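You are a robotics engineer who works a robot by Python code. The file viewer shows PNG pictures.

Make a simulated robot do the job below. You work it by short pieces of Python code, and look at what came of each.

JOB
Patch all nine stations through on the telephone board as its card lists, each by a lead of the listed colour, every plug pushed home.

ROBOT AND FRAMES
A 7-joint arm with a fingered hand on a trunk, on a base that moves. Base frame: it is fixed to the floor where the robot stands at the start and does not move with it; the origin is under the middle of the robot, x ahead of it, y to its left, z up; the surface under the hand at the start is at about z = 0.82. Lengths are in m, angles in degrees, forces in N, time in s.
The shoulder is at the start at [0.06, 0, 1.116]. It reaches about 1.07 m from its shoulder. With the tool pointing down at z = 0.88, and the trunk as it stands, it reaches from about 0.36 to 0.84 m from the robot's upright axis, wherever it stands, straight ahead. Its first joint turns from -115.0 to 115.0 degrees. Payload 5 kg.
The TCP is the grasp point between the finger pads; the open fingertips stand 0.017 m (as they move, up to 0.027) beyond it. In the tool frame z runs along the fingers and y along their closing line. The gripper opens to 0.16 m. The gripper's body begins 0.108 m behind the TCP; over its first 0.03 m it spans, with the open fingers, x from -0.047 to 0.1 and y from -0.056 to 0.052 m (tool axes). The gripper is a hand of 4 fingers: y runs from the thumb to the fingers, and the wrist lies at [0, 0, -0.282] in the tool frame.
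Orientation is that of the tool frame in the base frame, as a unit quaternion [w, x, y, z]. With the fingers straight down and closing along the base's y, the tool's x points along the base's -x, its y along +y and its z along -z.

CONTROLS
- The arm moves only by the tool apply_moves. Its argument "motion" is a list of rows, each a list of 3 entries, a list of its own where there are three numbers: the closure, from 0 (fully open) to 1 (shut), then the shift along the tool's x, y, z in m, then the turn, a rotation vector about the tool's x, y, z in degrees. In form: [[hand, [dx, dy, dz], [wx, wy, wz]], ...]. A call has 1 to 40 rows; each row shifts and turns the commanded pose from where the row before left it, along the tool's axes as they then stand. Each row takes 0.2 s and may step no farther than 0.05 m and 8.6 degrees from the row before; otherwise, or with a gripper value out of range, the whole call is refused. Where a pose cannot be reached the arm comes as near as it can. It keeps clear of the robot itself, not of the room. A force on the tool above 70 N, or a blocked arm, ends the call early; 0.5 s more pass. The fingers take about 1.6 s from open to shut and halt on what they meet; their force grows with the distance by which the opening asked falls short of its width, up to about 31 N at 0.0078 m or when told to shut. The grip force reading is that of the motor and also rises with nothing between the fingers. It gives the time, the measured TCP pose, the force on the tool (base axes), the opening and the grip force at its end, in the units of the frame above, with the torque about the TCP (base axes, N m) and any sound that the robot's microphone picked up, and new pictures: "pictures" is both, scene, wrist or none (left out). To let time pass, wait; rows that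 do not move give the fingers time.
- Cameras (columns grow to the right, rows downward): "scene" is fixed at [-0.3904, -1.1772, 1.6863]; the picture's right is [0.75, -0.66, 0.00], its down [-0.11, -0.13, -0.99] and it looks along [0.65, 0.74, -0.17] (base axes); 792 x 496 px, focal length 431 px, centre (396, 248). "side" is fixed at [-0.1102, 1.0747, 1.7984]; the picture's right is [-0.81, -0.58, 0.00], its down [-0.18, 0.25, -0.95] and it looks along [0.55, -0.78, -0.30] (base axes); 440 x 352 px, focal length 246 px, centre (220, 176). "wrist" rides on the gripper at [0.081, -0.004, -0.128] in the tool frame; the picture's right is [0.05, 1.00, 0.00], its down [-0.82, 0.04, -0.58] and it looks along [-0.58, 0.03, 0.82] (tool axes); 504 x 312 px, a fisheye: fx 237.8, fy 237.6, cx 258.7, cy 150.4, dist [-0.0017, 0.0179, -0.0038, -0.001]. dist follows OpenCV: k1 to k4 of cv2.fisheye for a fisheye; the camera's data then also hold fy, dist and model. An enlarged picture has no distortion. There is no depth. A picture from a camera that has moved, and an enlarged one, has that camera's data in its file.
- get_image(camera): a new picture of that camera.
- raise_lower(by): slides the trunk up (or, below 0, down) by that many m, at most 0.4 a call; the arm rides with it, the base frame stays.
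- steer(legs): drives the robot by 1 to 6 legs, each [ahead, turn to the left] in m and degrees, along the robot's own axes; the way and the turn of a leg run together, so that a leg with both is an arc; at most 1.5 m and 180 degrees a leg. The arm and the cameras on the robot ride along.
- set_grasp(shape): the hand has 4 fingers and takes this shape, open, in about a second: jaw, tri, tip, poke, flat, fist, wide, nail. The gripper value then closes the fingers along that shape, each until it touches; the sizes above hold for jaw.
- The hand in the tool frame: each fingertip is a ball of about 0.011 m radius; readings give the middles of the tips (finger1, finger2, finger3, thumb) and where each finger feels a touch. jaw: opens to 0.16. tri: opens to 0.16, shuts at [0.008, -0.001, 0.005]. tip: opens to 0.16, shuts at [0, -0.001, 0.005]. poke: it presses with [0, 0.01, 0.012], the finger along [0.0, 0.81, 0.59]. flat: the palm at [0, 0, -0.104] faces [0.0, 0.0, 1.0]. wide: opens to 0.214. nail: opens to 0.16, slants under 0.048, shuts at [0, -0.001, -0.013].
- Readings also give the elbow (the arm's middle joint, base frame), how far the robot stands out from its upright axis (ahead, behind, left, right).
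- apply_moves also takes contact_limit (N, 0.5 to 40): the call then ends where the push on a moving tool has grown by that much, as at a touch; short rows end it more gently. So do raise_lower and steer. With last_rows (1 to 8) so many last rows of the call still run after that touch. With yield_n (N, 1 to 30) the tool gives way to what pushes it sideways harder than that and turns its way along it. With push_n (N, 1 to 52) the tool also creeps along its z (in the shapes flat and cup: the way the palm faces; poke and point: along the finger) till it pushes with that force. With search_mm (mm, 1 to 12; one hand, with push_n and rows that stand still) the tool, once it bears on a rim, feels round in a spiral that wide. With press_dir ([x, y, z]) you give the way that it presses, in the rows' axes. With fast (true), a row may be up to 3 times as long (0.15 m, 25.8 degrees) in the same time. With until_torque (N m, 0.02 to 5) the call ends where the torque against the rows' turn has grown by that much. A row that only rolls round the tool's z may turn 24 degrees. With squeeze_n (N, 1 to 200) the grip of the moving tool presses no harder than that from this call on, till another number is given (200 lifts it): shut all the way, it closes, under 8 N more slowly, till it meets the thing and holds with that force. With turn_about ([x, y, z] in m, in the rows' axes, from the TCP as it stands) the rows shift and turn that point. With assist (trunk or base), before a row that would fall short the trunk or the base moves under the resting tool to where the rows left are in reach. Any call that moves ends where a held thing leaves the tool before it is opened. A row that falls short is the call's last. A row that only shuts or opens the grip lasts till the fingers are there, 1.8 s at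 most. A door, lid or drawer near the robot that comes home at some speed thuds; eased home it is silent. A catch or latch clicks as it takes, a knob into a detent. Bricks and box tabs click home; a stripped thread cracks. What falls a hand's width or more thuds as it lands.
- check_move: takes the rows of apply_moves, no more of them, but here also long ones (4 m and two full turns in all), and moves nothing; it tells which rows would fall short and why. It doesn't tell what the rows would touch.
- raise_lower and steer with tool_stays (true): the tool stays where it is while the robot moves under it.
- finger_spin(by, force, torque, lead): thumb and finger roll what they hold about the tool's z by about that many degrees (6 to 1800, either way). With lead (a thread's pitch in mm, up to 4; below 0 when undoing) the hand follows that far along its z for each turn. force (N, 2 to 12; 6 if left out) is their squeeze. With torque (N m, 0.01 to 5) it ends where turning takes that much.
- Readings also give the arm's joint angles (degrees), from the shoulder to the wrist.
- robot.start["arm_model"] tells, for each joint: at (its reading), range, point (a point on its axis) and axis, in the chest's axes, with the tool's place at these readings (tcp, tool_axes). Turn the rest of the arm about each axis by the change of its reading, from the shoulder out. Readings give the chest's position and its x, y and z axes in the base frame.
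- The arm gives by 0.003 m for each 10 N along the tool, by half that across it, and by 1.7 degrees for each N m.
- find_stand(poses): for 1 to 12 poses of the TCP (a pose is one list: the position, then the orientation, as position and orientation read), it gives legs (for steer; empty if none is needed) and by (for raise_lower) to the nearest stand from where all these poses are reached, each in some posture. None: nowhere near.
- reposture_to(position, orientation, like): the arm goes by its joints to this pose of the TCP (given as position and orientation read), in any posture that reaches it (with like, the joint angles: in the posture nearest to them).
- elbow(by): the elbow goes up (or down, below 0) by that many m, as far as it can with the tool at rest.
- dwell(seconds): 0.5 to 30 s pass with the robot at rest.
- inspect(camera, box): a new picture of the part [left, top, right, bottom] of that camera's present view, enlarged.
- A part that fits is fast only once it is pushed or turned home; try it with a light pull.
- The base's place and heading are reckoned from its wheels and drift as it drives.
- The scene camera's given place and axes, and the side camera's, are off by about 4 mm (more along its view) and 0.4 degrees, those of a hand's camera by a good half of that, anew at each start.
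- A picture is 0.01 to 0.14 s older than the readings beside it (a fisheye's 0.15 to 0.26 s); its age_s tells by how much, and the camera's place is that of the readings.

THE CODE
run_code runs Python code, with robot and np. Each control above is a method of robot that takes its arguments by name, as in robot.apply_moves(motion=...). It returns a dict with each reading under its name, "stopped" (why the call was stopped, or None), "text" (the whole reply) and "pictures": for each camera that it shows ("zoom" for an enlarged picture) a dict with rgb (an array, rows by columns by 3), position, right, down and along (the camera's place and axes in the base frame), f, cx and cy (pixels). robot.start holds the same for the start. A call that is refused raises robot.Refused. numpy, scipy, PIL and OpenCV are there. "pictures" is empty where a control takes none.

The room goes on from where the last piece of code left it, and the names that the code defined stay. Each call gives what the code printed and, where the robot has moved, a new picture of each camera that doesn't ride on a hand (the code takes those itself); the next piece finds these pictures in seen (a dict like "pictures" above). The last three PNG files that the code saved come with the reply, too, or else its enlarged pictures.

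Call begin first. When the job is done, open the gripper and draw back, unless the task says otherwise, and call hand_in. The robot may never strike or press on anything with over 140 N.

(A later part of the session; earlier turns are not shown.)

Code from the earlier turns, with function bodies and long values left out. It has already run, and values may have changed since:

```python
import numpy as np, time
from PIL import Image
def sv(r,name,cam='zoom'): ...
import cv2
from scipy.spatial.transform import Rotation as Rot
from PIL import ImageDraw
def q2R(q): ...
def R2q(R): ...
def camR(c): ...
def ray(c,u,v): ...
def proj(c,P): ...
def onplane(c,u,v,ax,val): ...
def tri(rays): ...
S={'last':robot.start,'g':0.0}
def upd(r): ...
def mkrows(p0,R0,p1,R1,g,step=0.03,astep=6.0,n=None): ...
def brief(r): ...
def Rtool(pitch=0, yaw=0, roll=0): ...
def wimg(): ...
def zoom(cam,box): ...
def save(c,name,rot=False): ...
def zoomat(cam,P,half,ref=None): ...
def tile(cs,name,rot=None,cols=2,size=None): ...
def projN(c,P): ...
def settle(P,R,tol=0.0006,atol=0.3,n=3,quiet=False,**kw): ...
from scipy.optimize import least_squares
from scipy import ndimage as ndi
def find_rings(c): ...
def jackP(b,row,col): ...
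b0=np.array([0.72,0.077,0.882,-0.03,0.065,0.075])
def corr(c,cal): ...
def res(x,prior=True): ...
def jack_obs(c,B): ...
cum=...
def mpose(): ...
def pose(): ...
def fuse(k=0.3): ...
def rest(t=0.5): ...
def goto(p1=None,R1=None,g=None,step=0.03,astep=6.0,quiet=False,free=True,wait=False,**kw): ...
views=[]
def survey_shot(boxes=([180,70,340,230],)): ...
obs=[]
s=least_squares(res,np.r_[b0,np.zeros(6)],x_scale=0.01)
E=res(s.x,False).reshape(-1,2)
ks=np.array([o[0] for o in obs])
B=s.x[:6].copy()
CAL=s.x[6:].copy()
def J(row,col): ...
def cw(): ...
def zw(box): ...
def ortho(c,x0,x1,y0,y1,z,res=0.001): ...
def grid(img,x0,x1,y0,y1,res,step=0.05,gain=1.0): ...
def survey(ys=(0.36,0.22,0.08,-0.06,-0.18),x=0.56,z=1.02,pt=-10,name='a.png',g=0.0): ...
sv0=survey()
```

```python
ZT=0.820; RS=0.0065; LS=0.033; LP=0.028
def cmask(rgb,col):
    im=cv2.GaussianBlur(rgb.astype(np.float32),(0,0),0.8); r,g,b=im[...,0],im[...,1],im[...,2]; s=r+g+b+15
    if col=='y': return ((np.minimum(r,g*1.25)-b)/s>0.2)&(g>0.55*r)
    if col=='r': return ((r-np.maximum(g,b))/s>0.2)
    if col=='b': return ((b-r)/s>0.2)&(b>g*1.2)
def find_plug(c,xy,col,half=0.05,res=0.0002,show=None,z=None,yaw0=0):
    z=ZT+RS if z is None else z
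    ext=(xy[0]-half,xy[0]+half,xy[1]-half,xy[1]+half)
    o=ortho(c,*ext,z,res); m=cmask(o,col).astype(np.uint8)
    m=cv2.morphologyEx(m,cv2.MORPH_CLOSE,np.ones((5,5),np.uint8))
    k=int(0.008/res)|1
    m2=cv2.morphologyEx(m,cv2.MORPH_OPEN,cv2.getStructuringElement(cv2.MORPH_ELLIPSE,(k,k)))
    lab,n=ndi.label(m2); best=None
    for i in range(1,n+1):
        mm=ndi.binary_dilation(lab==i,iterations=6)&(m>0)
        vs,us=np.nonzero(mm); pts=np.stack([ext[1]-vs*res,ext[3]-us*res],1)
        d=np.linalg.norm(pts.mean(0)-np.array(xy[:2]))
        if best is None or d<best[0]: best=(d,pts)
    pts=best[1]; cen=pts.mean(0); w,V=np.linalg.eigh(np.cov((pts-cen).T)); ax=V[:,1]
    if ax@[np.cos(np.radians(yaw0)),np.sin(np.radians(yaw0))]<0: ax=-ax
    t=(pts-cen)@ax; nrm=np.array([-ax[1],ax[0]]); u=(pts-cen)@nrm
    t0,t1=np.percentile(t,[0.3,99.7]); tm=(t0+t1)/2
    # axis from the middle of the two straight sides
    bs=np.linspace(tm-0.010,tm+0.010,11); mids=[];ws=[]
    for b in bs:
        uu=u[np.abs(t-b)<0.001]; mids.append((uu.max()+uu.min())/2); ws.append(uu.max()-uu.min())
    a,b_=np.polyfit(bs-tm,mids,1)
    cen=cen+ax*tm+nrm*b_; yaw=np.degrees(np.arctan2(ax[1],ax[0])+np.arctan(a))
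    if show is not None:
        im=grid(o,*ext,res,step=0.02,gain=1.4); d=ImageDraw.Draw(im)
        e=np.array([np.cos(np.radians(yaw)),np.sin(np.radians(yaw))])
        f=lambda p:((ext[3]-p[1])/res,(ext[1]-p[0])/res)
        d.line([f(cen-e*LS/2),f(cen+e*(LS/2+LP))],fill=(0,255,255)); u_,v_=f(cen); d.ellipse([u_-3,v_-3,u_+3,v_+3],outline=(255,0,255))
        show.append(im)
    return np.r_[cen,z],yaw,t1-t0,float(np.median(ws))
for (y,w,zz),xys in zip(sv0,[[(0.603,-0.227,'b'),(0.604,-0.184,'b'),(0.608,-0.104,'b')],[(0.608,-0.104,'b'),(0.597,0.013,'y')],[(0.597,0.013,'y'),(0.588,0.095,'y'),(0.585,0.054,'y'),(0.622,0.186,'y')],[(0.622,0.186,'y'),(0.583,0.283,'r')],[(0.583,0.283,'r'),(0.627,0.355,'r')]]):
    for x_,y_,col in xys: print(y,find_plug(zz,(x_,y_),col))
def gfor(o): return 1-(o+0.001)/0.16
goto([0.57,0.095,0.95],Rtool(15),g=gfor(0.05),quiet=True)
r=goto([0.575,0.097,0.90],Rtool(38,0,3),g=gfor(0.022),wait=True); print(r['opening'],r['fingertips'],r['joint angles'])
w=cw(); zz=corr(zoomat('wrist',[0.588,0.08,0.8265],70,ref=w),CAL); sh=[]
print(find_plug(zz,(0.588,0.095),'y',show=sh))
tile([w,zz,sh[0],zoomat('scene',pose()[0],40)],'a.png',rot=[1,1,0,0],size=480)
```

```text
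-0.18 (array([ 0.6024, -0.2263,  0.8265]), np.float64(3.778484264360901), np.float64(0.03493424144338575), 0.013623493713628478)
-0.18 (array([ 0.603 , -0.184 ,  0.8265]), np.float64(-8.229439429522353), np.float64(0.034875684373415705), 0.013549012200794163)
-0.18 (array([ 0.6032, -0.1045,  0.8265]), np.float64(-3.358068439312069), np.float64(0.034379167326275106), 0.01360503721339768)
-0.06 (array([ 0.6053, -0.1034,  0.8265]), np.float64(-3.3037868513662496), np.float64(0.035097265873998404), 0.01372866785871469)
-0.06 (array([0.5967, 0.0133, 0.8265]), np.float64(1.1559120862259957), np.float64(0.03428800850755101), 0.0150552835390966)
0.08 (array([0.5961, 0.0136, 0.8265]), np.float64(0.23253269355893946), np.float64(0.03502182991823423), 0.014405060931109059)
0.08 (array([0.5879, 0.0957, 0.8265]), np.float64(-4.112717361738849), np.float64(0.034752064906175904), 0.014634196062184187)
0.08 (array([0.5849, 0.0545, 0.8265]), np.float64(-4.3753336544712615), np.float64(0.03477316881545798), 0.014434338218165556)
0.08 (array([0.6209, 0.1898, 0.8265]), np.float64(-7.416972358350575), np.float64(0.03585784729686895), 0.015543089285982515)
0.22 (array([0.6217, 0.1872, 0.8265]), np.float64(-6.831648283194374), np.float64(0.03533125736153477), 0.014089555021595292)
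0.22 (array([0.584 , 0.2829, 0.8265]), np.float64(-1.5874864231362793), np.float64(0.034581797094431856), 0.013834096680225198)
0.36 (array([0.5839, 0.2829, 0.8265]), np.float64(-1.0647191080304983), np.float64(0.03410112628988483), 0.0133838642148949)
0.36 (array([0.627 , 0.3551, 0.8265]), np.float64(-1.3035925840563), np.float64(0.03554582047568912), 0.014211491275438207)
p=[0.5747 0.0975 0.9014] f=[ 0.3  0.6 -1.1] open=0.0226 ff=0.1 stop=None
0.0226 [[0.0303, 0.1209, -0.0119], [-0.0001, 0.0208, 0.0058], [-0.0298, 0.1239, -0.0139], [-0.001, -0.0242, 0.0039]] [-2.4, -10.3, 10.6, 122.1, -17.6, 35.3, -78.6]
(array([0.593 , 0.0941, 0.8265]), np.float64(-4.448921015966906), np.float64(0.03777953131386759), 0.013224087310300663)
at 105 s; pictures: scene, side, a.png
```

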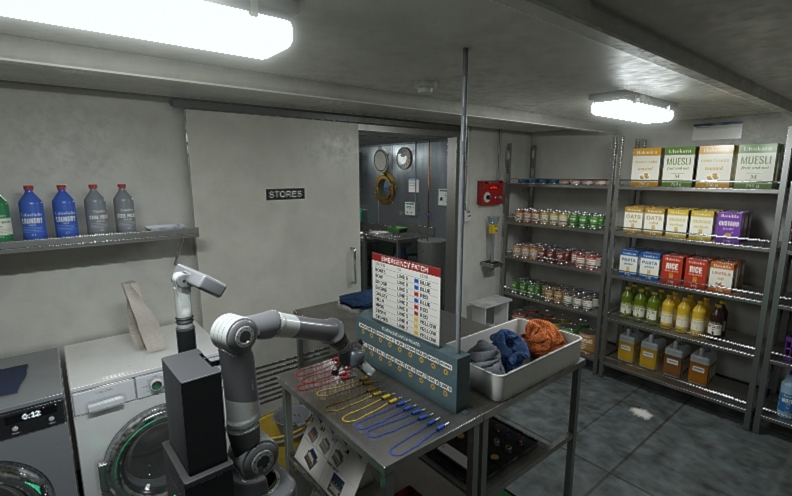

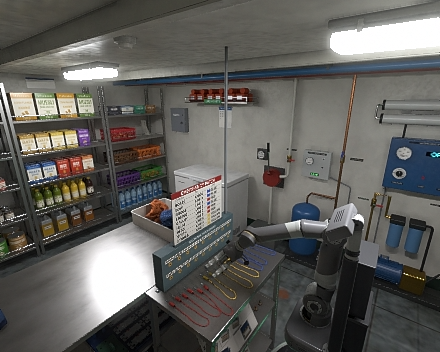

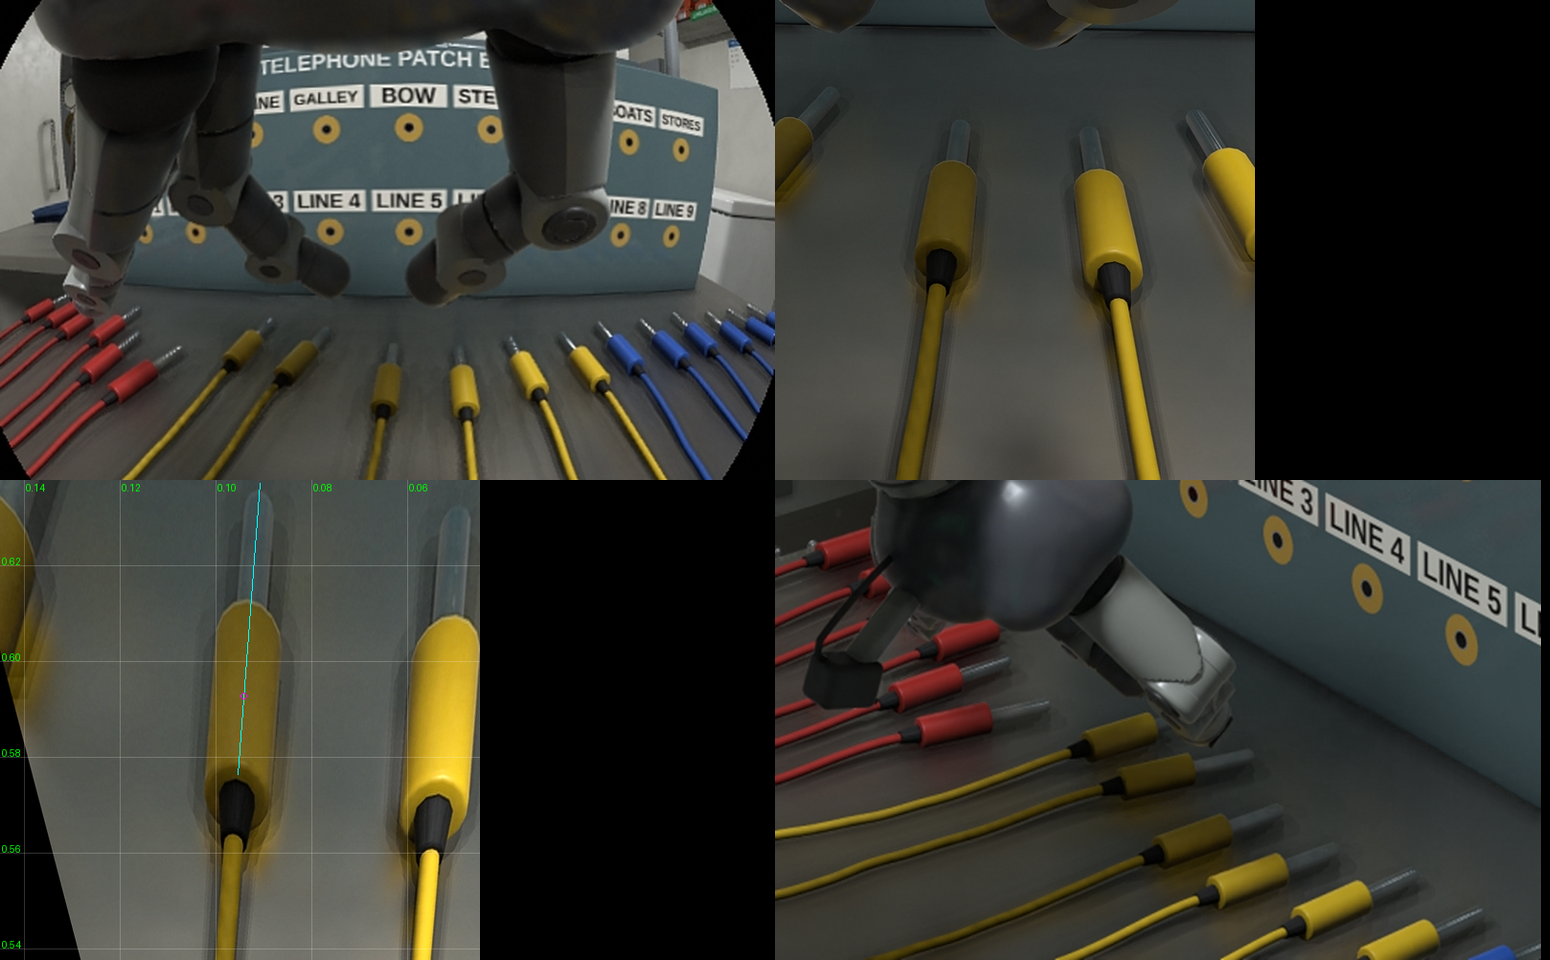

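```python
def axis_of(yaw,pit=0):
    y,p=np.radians(yaw),np.radians(pit); return np.array([np.cos(y)*np.cos(p),np.sin(y)*np.cos(p),np.sin(p)])
ANG=np.linspace(0,2*np.pi,48,endpoint=False)
def rim(P,e,r):
    a=np.cross(e,[0,0,1.]); a/=np.linalg.norm(a); b=np.cross(a,e)
    return P+r*(np.outer(np.cos(ANG),a)+np.outer(np.sin(ANG),b))
def sleeve_px(c,cen,e,rs,ls):
    return projN(c,np.vstack([rim(cen+e*ls/2,e,rs),rim(cen-e*ls/2,e,rs)]))
PHI=np.linspace(0,2*np.pi,72,endpoint=False); DIRS=np.stack([np.cos(PHI),np.sin(PHI)],1)
def sleeve_pts(c,cen,e,col,grow=0.004):
    m=cmask(c['rgb'],col).astype(np.uint8)
    d=np.linalg.norm(cen-c['position']); pxm=c['f']/d
    k=int(0.0052*pxm)|1
    m2=cv2.morphologyEx(m,cv2.MORPH_OPEN,cv2.getStructuringElement(cv2.MORPH_ELLIPSE,(k,k)))
    reg=np.zeros_like(m); cv2.fillConvexPoly(reg,cv2.convexHull(sleeve_px(c,cen,e,RS,LS).astype(np.int32)),1)
    lab,n=ndi.label(m2); ov=ndi.sum(reg,lab,range(1,n+1)); i=int(np.argmax(ov))+1
    core=lab==i
    lab2,_=ndi.label(m); j=np.bincount(lab2[core]).argmax()
    mm=(lab2==j)&ndi.binary_dilation(core,iterations=max(2,int(0.005*pxm)))
    vs,us=np.nonzero(mm); return np.stack([us,vs],1).astype(float)
def sup_res(c,pts,cen,e,rs,ls,cut=0.75):
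    hm=(pts@DIRS.T).max(0); mp=sleeve_px(c,cen,e,rs,ls); h=(mp@DIRS.T).max(0)
    back=projN(c,cen-e*0.03)-projN(c,cen); back/=np.linalg.norm(back)
    w=(DIRS@back<cut)*1.0
    return (h-hm)*w
data=[]
for cam,xys in ((zz,[(0.590,0.095),(0.587,0.054)]),(sv0[2][2],[(0.588,0.095),(0.585,0.054)]),(sv0[1][2],[(0.585,0.054)]),(sv0[3][2],[(0.588,0.095)])):
    for xy in xys:
        cen=np.r_[xy,0.8265]
        try: data.append((cam,sleeve_pts(cam,cen,axis_of(-4),'y'),int(xy[1]<0.07)))
        except Exception as ex: print('x',ex)
def f(x):
    return np.concatenate([sup_res(c,p,np.r_[x[3*i:3*i+2],x[6]],axis_of(x[3*i+2]),x[7],x[8]) for c,p,i in data])
s=least_squares(f,[0.59,0.095,-4,0.587,0.054,-4,0.8265,0.0065,0.032],x_scale=[.001,.001,1]*2+[.001]*3)
print(s.x,f(s.x).std())
for c,p,i in data:
    s2=least_squares(lambda x:sup_res(c,p,np.r_[x[:2],s.x[6]],axis_of(x[2]),x[3],x[4]),[*s.x[3*i:3*i+3],0.0065,0.032],x_scale=[.001,.001,1,.001,.001]); print(s2.x,s2.fun.std())
print(onplane(zz,250,474,0,0.7235), zz['f'])
Image.new('RGB',(8,8)).save('a.png')
```

```text
[ 0.5874  0.0943 -3.2508  0.5844  0.0537 -5.06    0.8262  0.0067  0.032 ] 1.0600601923257815
[ 0.5872  0.0942 -3.059   0.0068  0.0312] 0.6741836274711097
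[ 0.5842  0.0536 -5.4697  0.0068  0.0318] 0.6685074631796373
[ 0.5876  0.0956 -3.7907  0.0065  0.0319] 0.30370907391187685
[ 0.5849  0.0546 -3.7851  0.0066  0.0314] 0.2728169419464988
[ 0.5852  0.0548 -3.2228  0.0065  0.0318] 0.29079186349505304
[ 0.5885  0.0931 -5.3398  0.0067  0.032 ] 0.3835351159690676
[0.7235 0.066  0.8206] 729.4
at 105 s; pictures: a.png
```

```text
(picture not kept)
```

```python
RS=0.0066; LS=0.032; ZA=0.8263
PC=np.array([0,-0.0022,0.005])
def fit_plug(c,cen,yaw,col):
    cen=np.r_[cen[:2],ZA]
    for it in range(2):
        pts=sleeve_pts(c,cen,axis_of(yaw),col)
        s=least_squares(lambda x:sup_res(c,pts,np.r_[x[:2],ZA],axis_of(x[2]),RS,LS),[cen[0],cen[1],yaw],x_scale=[.001,.001,1],loss='soft_l1')
        cen=np.r_[s.x[:2],ZA]; yaw=s.x[2]
    return cen,yaw,s.fun.std()
def draw_plug(c,cen,e,im=None,colr=(0,255,255)):
    if im is None: im=Image.fromarray(c['rgb'])
    d=ImageDraw.Draw(im)
    for P,r_ in ((cen+e*LS/2,RS),(cen-e*LS/2,RS),(cen+e*(LS/2+LP-0.003),0.0031)):
        for u,v in projN(c,rim(P,e,r_))[::2]: d.point((u,v),fill=colr)
    return im
def mark(c,P,im=None,colr=(255,0,255),r=4):
    if im is None: im=Image.fromarray(c['rgb'])
    u,v=projN(c,P); d=ImageDraw.Draw(im); d.line([u-r,v,u+r,v],fill=colr); d.line([u,v-r,u,v+r],fill=colr); return im
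def zP(P,half=42):
    w=S.get('wref'); p,R=pose()
    c=dict(WREF); c['position']=p+R@WT; Rc=R@WR; c['right'],c['down'],c['along']=Rc.T
    u,v=projN(c,P); u=min(max(u,half),504-half); v=min(max(v,half),312-half)
    return zw([u-half,v-half,u+half,v+half])
# camera in the tool frame, as the readings give it
Ts=[];Rs=[]
for v in views:
    p,R=v['mpose']; Ts.append(R.T@(v['w']['position']-p)); Rs.append(R.T@camR(v['w']))
WT=np.mean(Ts,0); WR=Rot.from_matrix(np.array(Rs)).mean().as_matrix(); print(WT,np.std(Ts,0),WR)
WREF={k:v for k,v in views[0]['w'].items() if k!='rgb'}
def at_est(c):
    # the same picture, placed by the tracked pose rather than by the noisy reading
    p,R=pose(); c=dict(c); c['position']=p+R@WT; c['right'],c['down'],c['along']=(R@WR).T
    return corr(c,CAL)
def tcp_for(pinch,R): return np.array(pinch)-R@PC
def pinch(): p,R=pose(); return p+R@PC
PITCH=38; ROLL=3
cen,yaw=np.array([0.5874,0.0945,ZA]),-3.8
R=Rtool(PITCH,yaw,ROLL); gp=cen-axis_of(yaw)*0.008
goto(tcp_for(np.r_[gp[:2],0.858],R),R,wait=True)
c=at_est(zP(cen)); cen2,yaw2,e_=fit_plug(c,cen,yaw,'y'); print(cen2,yaw2,e_)
im=draw_plug(c,cen2,axis_of(yaw2)); mark(c,pinch(),im); mark(c,np.r_[pinch()[:2],ZA],im,(0,255,0))
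gp=cen2-axis_of(yaw2)*0.008
goto(tcp_for(np.r_[gp[:2],0.840],R),R,wait=True)
c=at_est(zP(cen)); im2=draw_plug(c,cen2,axis_of(yaw2)); mark(c,pinch(),im2); print(fit_plug(c,cen2,yaw,'y'))
tile([im,im2,zoomat('scene',pose()[0],40),zoomat('side',pose()[0],25)],'a.png',rot=[1,1,0,0],size=480)
```

```text
[ 0.0807 -0.0041 -0.1282] [0.0006 0.0011 0.0008] [[ 0.0511 -0.8155 -0.5765]
 [ 0.9987  0.0419  0.0292]
 [ 0.0004 -0.5772  0.8166]]
p=[0.577  0.0974 0.8642] f=[-1.  -0.2  0.5] open=0.0232 ff=0.0 stop=None
[0.5873 0.0943 0.8263] -4.140210039973183 1.9681361217922153
p=[0.5768 0.0976 0.8452] f=[-0.8  0.1 -0.2] open=0.0232 ff=0.1 stop=None
(array([0.5866, 0.0943, 0.8263]), np.float64(-4.78667489485808), np.float64(8.256524048169528))
at 108 s; pictures: scene, side, a.png
```

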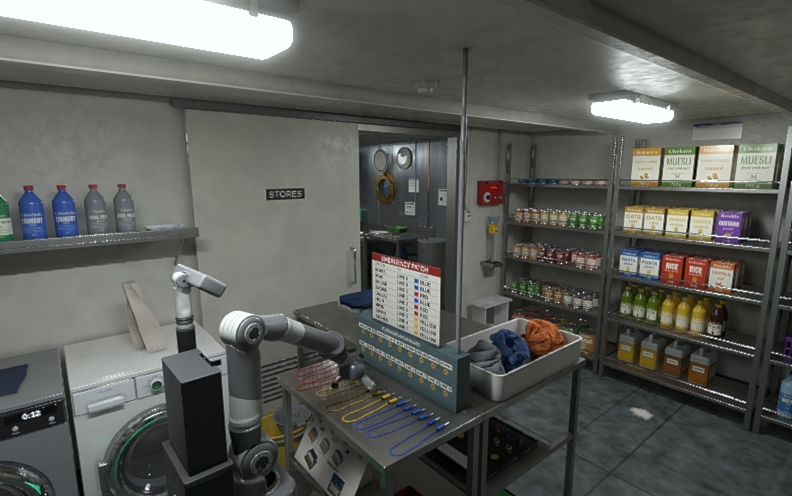

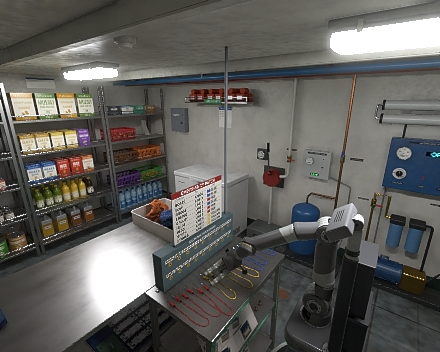

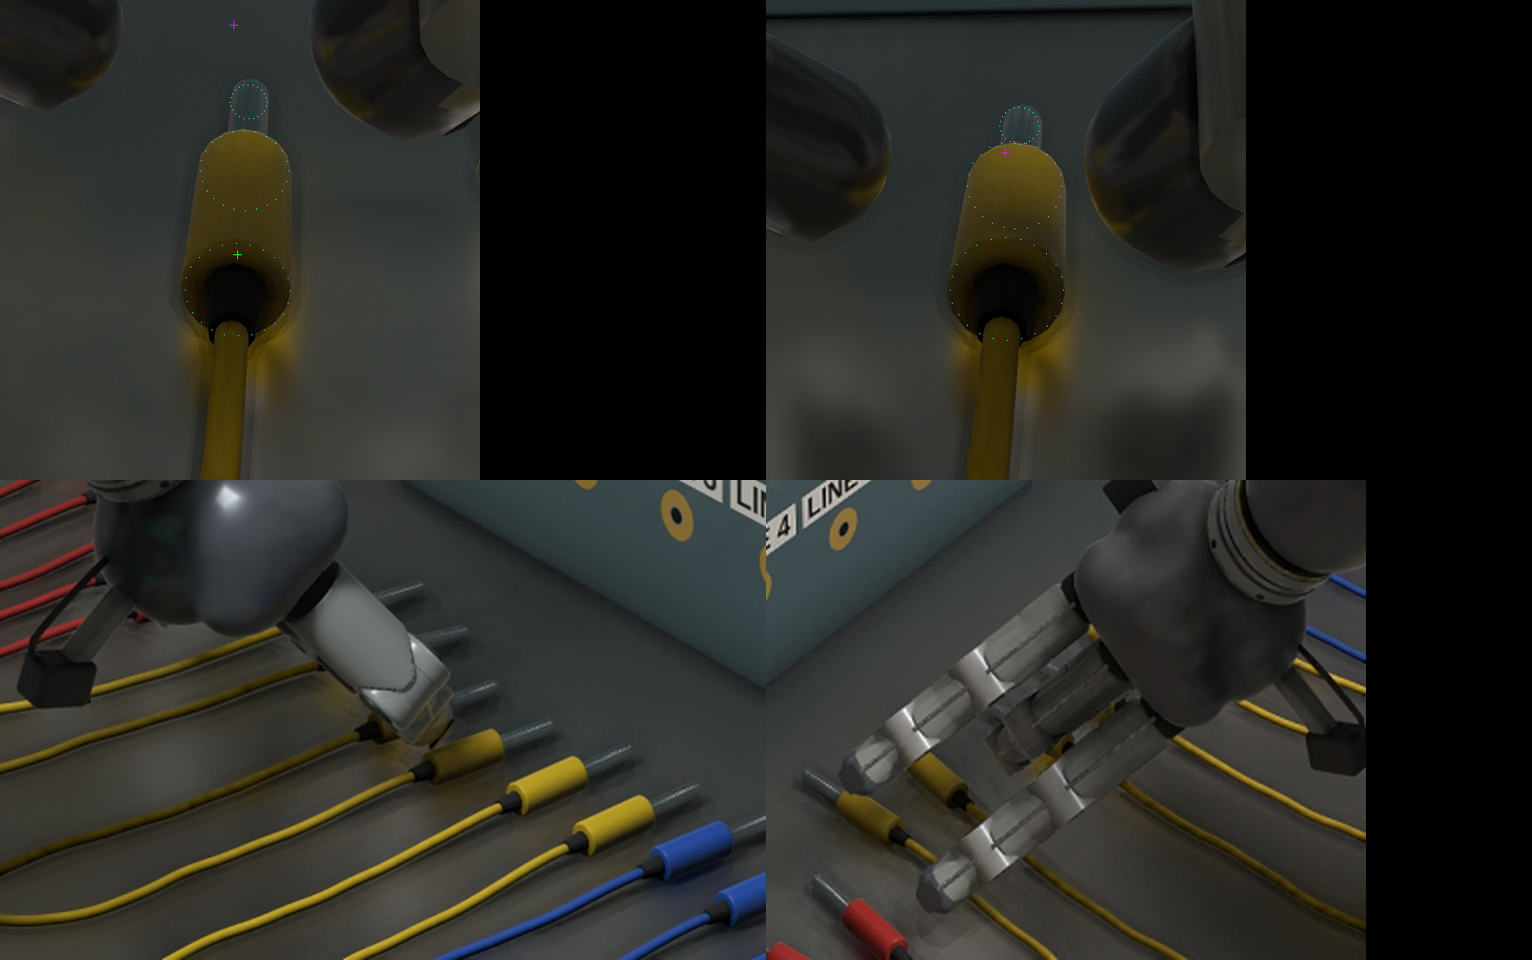

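```python
PC=np.array([0,0.0,0.005])
goto(tcp_for(np.r_[gp[:2],0.838],R),R,wait=True)
r=goto(tcp_for(np.r_[gp[:2],0.826],R),R,step=0.0007,contact_limit=2.5,free=False); print(r['text'])
r=rest(); print(r['force'],pinch())
c=at_est(zP(cen)); im2=draw_plug(c,cen2,axis_of(yaw2)); mark(c,pinch(),im2)
tile([im2,cw(),zoomat('scene',pose()[0],30),zoomat('side',pose()[0],25)],'a.png',rot=[1,1,0,0],size=480)
```

```text
p=[0.5779 0.0964 0.8409] f=[-0.4  0.7 -0.7] open=0.0232 ff=0.0 stop=None
p=[0.5777 0.0944 0.8416] f=[ 0.8 -0.3  1.9] open=0.0223 ff=0.1 stop=stopped in row 4: the force on the tool changed by as much as was asked; the commanded pose now lies on the row's line, as far along as the tool got
clock: 109.9
position: [0.5777, 0.0944, 0.8416]
orientation: [0.325, 0.041, 0.945, 0.012]
force: [0.8, -0.3, 1.9]
moment: [-0.04, 0.01, 0.0]
opening: 0.0223
finger_force: 0.1
shape: tip
fingertips: [[0.0301, 0.1226, -0.0132], [-0.0004, 0.0216, 0.0072], [-0.0295, 0.1232, -0.0136], [-0.001, -0.0242, 0.0039]]
touch: [-, -, -, [0.0078, -0.0271, 0.0194]]
joint angles: [1.1, -6.1, 15.6, 127.1, -26.7, 26.7, -60.8]
elbow: [0.0559, 0.0124, 1.2334]
joints allow a turn about the tool's z of: [270.0, -110.0]
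trunk travel left (down, up): [-0.454, 0.536]
robot x, y, heading: [-0.0004, -0.0033, -0.3]
stands out: [0.619, 0.302, 0.345, 0.345]
chest position: [0.0008, 0.0005, 0.8441]
chest axes: [[1.0, 0.0, 0.0], [0.0, 1.0, -0.0001], [0.0, 0.0001, 1.0]]
stopped in row 4: the force on the tool changed by as much as was asked; the commanded pose now lies on the row's line, as far along as the tool got
[-0.1, 0.0, 1.3] [0.5808 0.0944 0.8377]
at 110 s; pictures: scene, side, a.png
```

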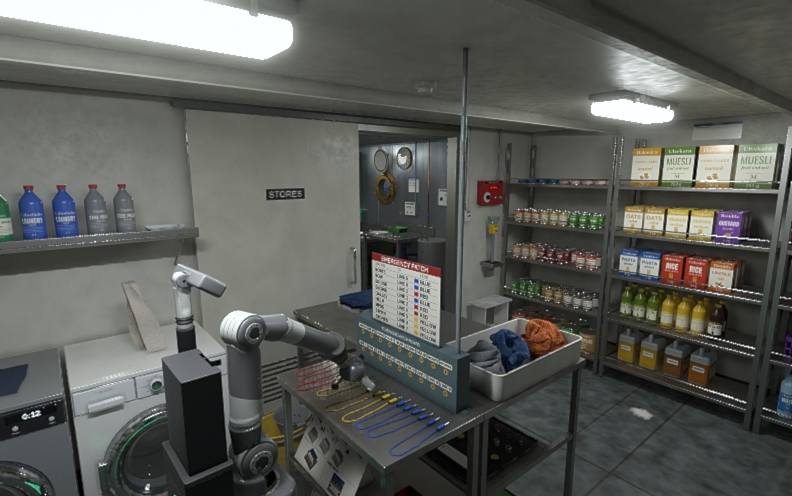

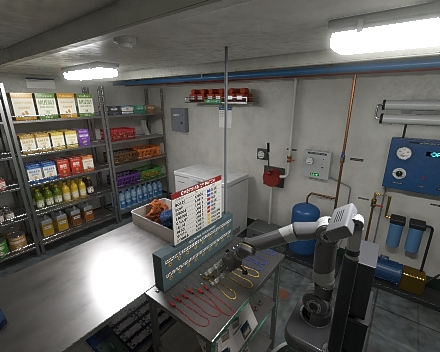

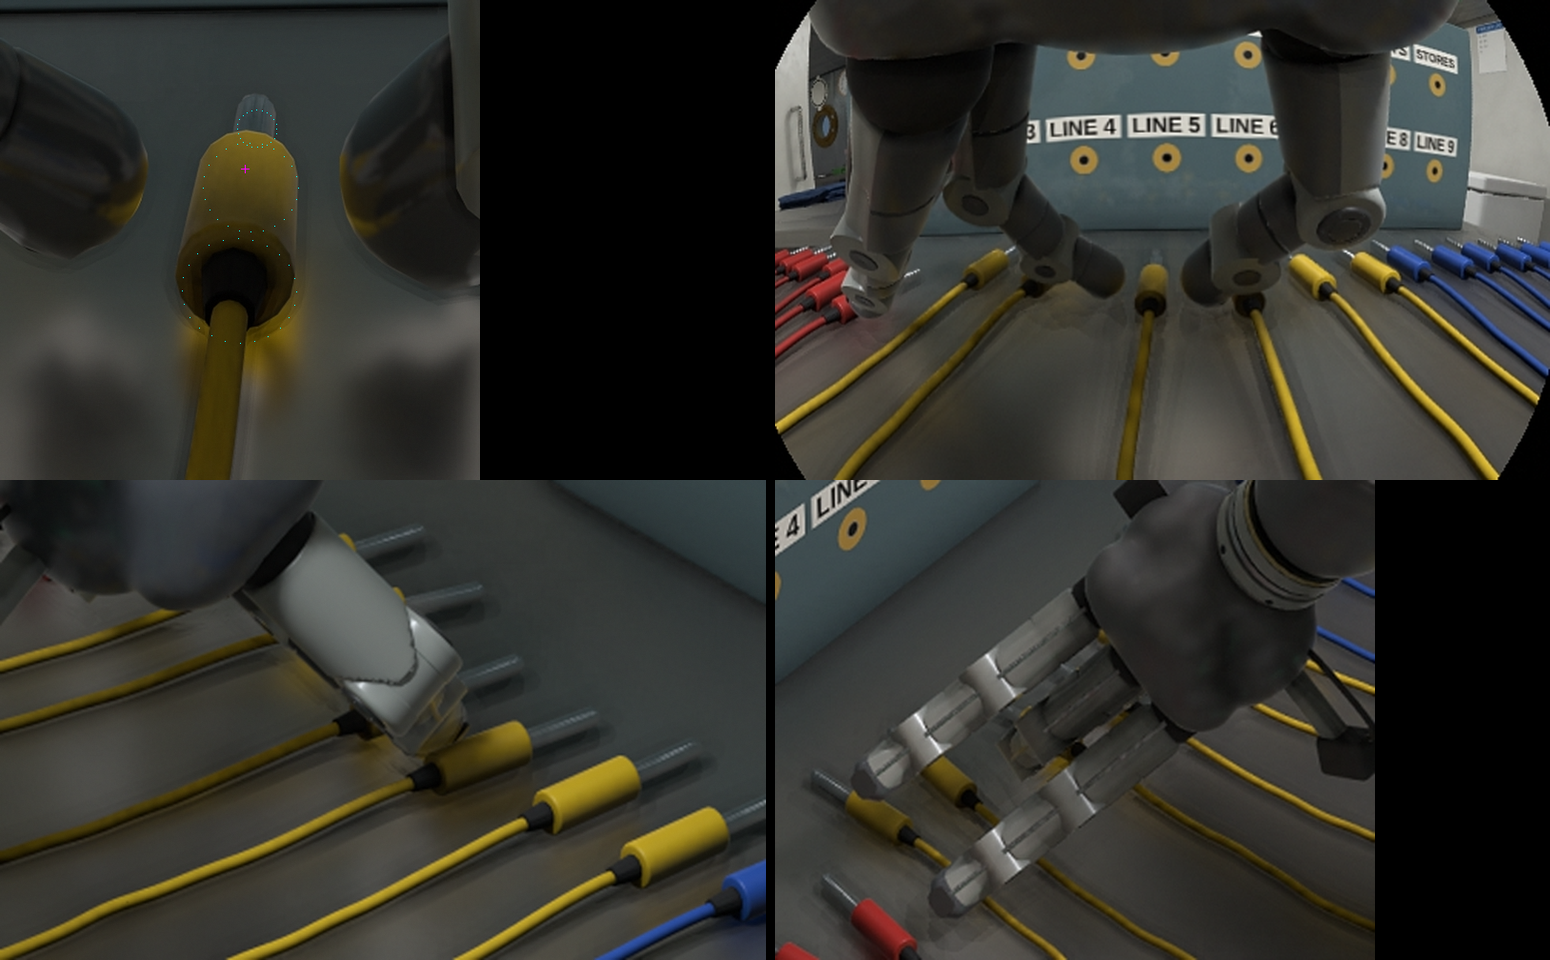

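```python
def grip(g,**kw):
    S['g']=g
    r=upd(robot.apply_moves(motion=[[g,[0,0,0],[0,0,0]]],**kw)); print('grip',brief(r),r.get('touch'),np.array(r['fingertips'])[[1,3]].tolist()); return r
r=grip(1.0,squeeze_n=10); rest()
a=zw([215,95,299,179])
r=goto(pose()[0]+[0,0,0.008],step=0.002,wait=True); print(r.get('touch'),r['fingertips'])
b=zw([215,95,299,179])
r=rest(3); print(brief(r),r.get('touch'))
c=zw([215,95,299,179])
tile([a,b,c,zoomat('scene',pose()[0],30)],'a.png',rot=[1,1,1,0],size=480)
```

```text
grip p=[0.5763 0.0944 0.8433] f=[ 0.2 -0.2  3.1] open=0.0056 ff=4.9 stop=None [None, [0.0031, 0.0028, 0.0093], None, [0.0039, -0.0049, 0.0091]] [[-0.0001, 0.009, 0.0044], [0.0003, -0.0126, 0.003]]
p=[0.5762 0.0945 0.8485] f=[-1.   0.   0.2] open=0.0002 ff=7.6 stop=stopped in row 4: the held thing left the tool; the commanded pose is now the measured one
None [[0.0301, 0.1185, -0.0089], [0.0002, 0.0077, 0.0062], [-0.0295, 0.1199, -0.0111], [0.0002, -0.0125, 0.0038]]
p=[0.5761 0.0947 0.8486] f=[0.1 0.3 0.2] open=0.0002 ff=10.0 stop=None None
at 118 s; pictures: scene, side, a.png
```

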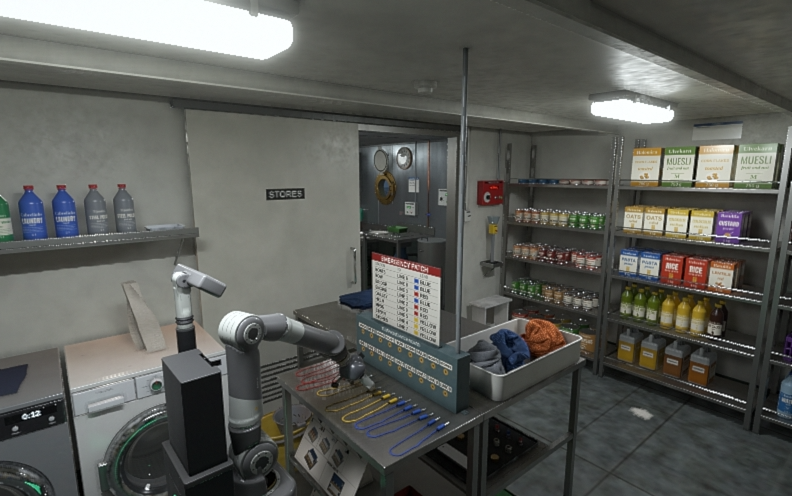

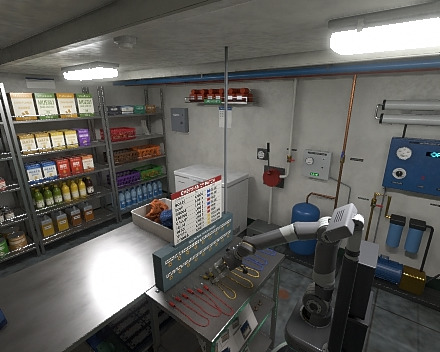

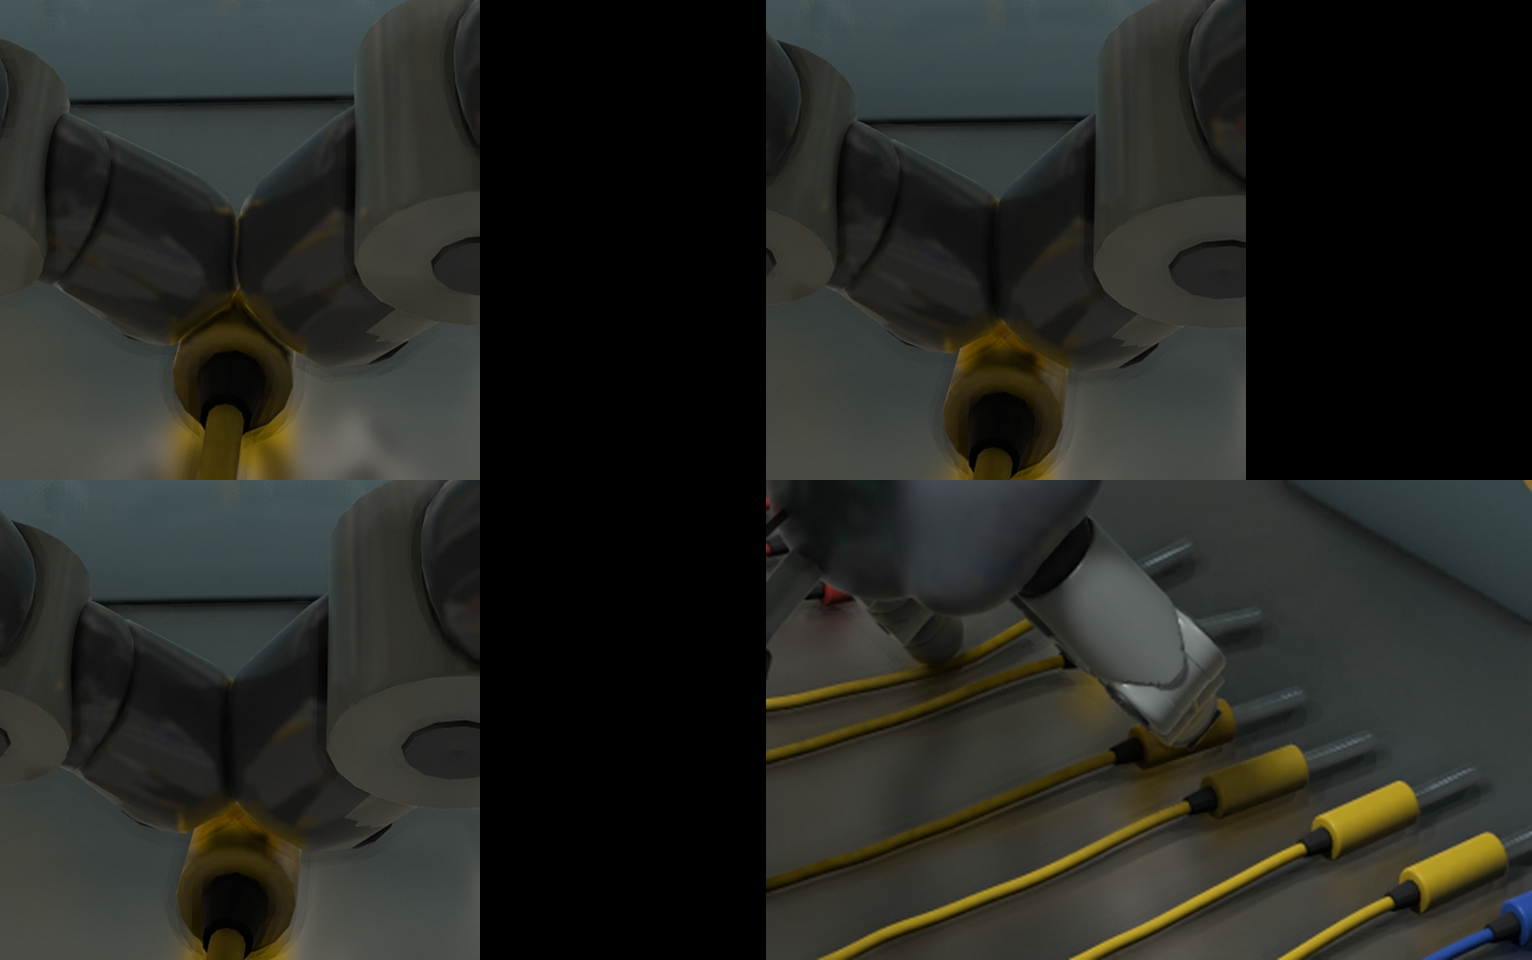

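```python
grip(gfor(0.02)); goto(pose()[0]+[0,0,0.04],quiet=True)
goto([0.50,0.06,0.98],Rtool(-15),quiet=True)
upd(robot.set_grasp(shape='nail'))
ims=[]
for o in (0.03,0.02,0.01,0.0):
    r=grip(gfor(o) if o>0 else 1.0,squeeze_n=5); rest(); print(r['opening'])
    c=zw([205,95,305,195]); c['rgb']=np.clip(255*(c['rgb']/255.)**0.6,0,255).astype(np.uint8); ims.append(c)
tile(ims,'a.png',rot=[1]*4)
grip(gfor(0.013))
goto([0.50,-0.05,1.02],Rtool(0,45),quiet=True,wait=True)
a=zoomat('scene',pose()[0]+[0,0,0.015],22)
goto([0.50,-0.05,1.02],Rtool(0,-30),quiet=True,wait=True)
b=zoomat('scene',pose()[0]+[0,0,0.015],22)
for c in (a,b): c['rgb']=np.clip(255*(c['rgb']/255.)**0.7,0,255).astype(np.uint8)
tile([a,b],'b.png')
```

```text
grip p=[0.5761 0.0945 0.8483] f=[ 0.4  0.4 -0.4] open=0.0180 ff=0.1 stop=None None [[-0.0008, 0.0211, 0.0075], [-0.0002, -0.0232, 0.0047]]
grip p=[0.4988 0.0614 0.9789] f=[ 0.2 -0.1  0.1] open=0.0318 ff=0.0 stop=None None [[-0.0005, 0.026, -0.0125], [0.0003, -0.0293, -0.0134]]
0.0318
grip p=[0.4988 0.0614 0.9789] f=[-0.2 -0.1  0.2] open=0.0217 ff=0.1 stop=None None [[0.0001, 0.0199, -0.0127], [-0.0002, -0.0236, -0.014]]
0.0217
grip p=[0.4988 0.0614 0.9789] f=[ 0.5 -0.4 -0.4] open=0.0107 ff=0.1 stop=None None [[0.0, 0.0159, -0.0122], [0.0004, -0.0186, -0.0148]]
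0.0107
grip p=[0.4988 0.0614 0.9789] f=[ 0.9 -0.2 -0.1] open=0.0003 ff=5.0 stop=None None [[0.0, 0.008, -0.0117], [-0.0002, -0.0102, -0.0135]]
0.0003
grip p=[0.4988 0.0614 0.9789] f=[ 0.9 -0.1 -0.2] open=0.0132 ff=0.0 stop=None None [[0.0001, 0.0165, -0.0124], [0.0002, -0.0198, -0.0139]]
at 140 s; pictures: scene, side, a.png, b.png
```

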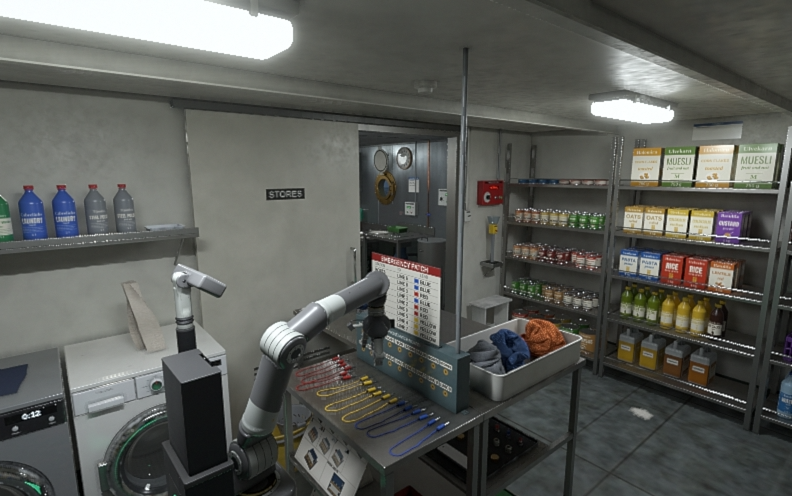

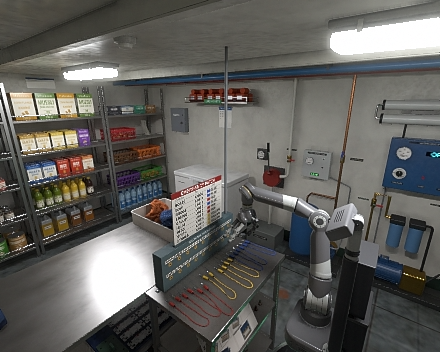

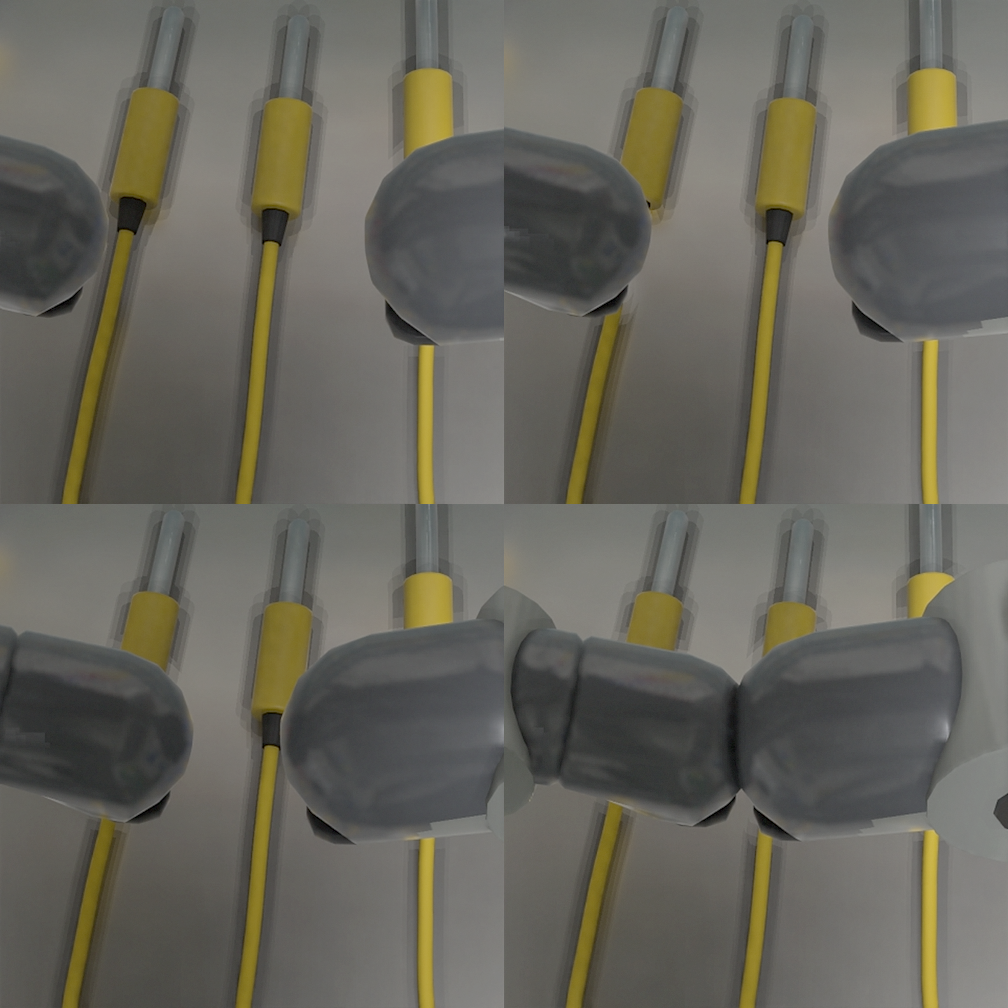

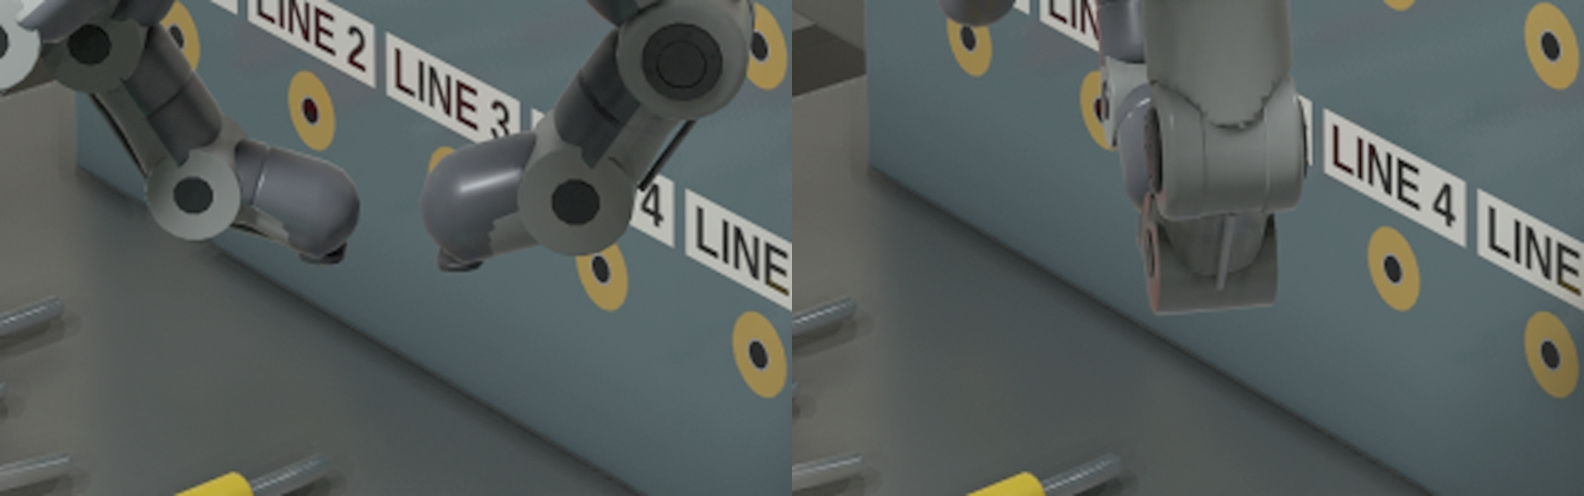

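```python
PCN=np.array([0,-0.0008,-0.003])
PC=PCN.copy()
def look_plug(cen,yaw,col,half=42):
    c=at_est(zP(np.r_[cen[:2],ZA],half)); cen2,yaw2,e_=fit_plug(c,cen,yaw,col)
    im=draw_plug(c,cen2,axis_of(yaw2)); print('plug',cen2,round(yaw2,1),round(e_,2))
    return cen2,yaw2,im,c
grip(gfor(0.022))
R=Rtool(0,-6,2)
goto([0.56,0.095,0.90],R,quiet=True)
goto([0.595,0.095,0.865],R,wait=True)
cen,yaw,im,c=look_plug(np.array([0.587,0.095]),-6,'y')
R=Rtool(0,yaw,2); gp=cen-axis_of(yaw)*0.009
goto(tcp_for(np.r_[gp[:2],0.842],R),R,wait=True)
c=at_est(zP(cen)); im2=draw_plug(c,cen,axis_of(yaw)); mark(c,pinch(),im2)
r=goto(tcp_for(np.r_[gp[:2],0.820],R),R,step=0.001,contact_limit=2.5,free=False); print(r.get('touch'),r['fingertips'])
r=rest(); print(r['force'],pinch())
c=at_est(zP(cen)); im3=draw_plug(c,cen,axis_of(yaw)); mark(c,pinch(),im3)
tile([im,im2,im3,cw(),zoomat('scene',pose()[0],30),zoomat('side',pose()[0],25)],'a.png',rot=[1,1,1,1,0,0],size=400,cols=3)
```

```text
grip p=[ 0.4997 -0.0525  1.0211] f=[ 0.4 -0.8 -0.4] open=0.0220 ff=0.0 stop=None None [[0.0003, 0.0235, -0.0118], [-0.0001, -0.0235, -0.0141]]
p=[0.5957 0.095  0.8651] f=[-0.1 -0.5  0.4] open=0.0220 ff=0.0 stop=None
plug [0.5866 0.0919 0.8263] -7.1 2.15
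p=[0.5764 0.0947 0.8398] f=[0.6 0.3 0.5] open=0.0220 ff=0.1 stop=None
p=[0.5788 0.0943 0.8291] f=[-0.7  0.6  1.6] open=0.0230 ff=0.1 stop=stopped in row 12: the force on the tool changed by as much as was asked; the commanded pose now lies on the row's line, as far along as the tool got
[None, None, None, [0.0002, -0.0391, -0.0048]] [[0.03, 0.1239, -0.0153], [0.0003, 0.0235, -0.0118], [-0.0301, 0.1243, -0.015], [-0.0001, -0.0235, -0.0141]]
[-0.3, 0.3, 1.4] [0.5787 0.0934 0.8321]
at 149 s; pictures: scene, side, a.png
```

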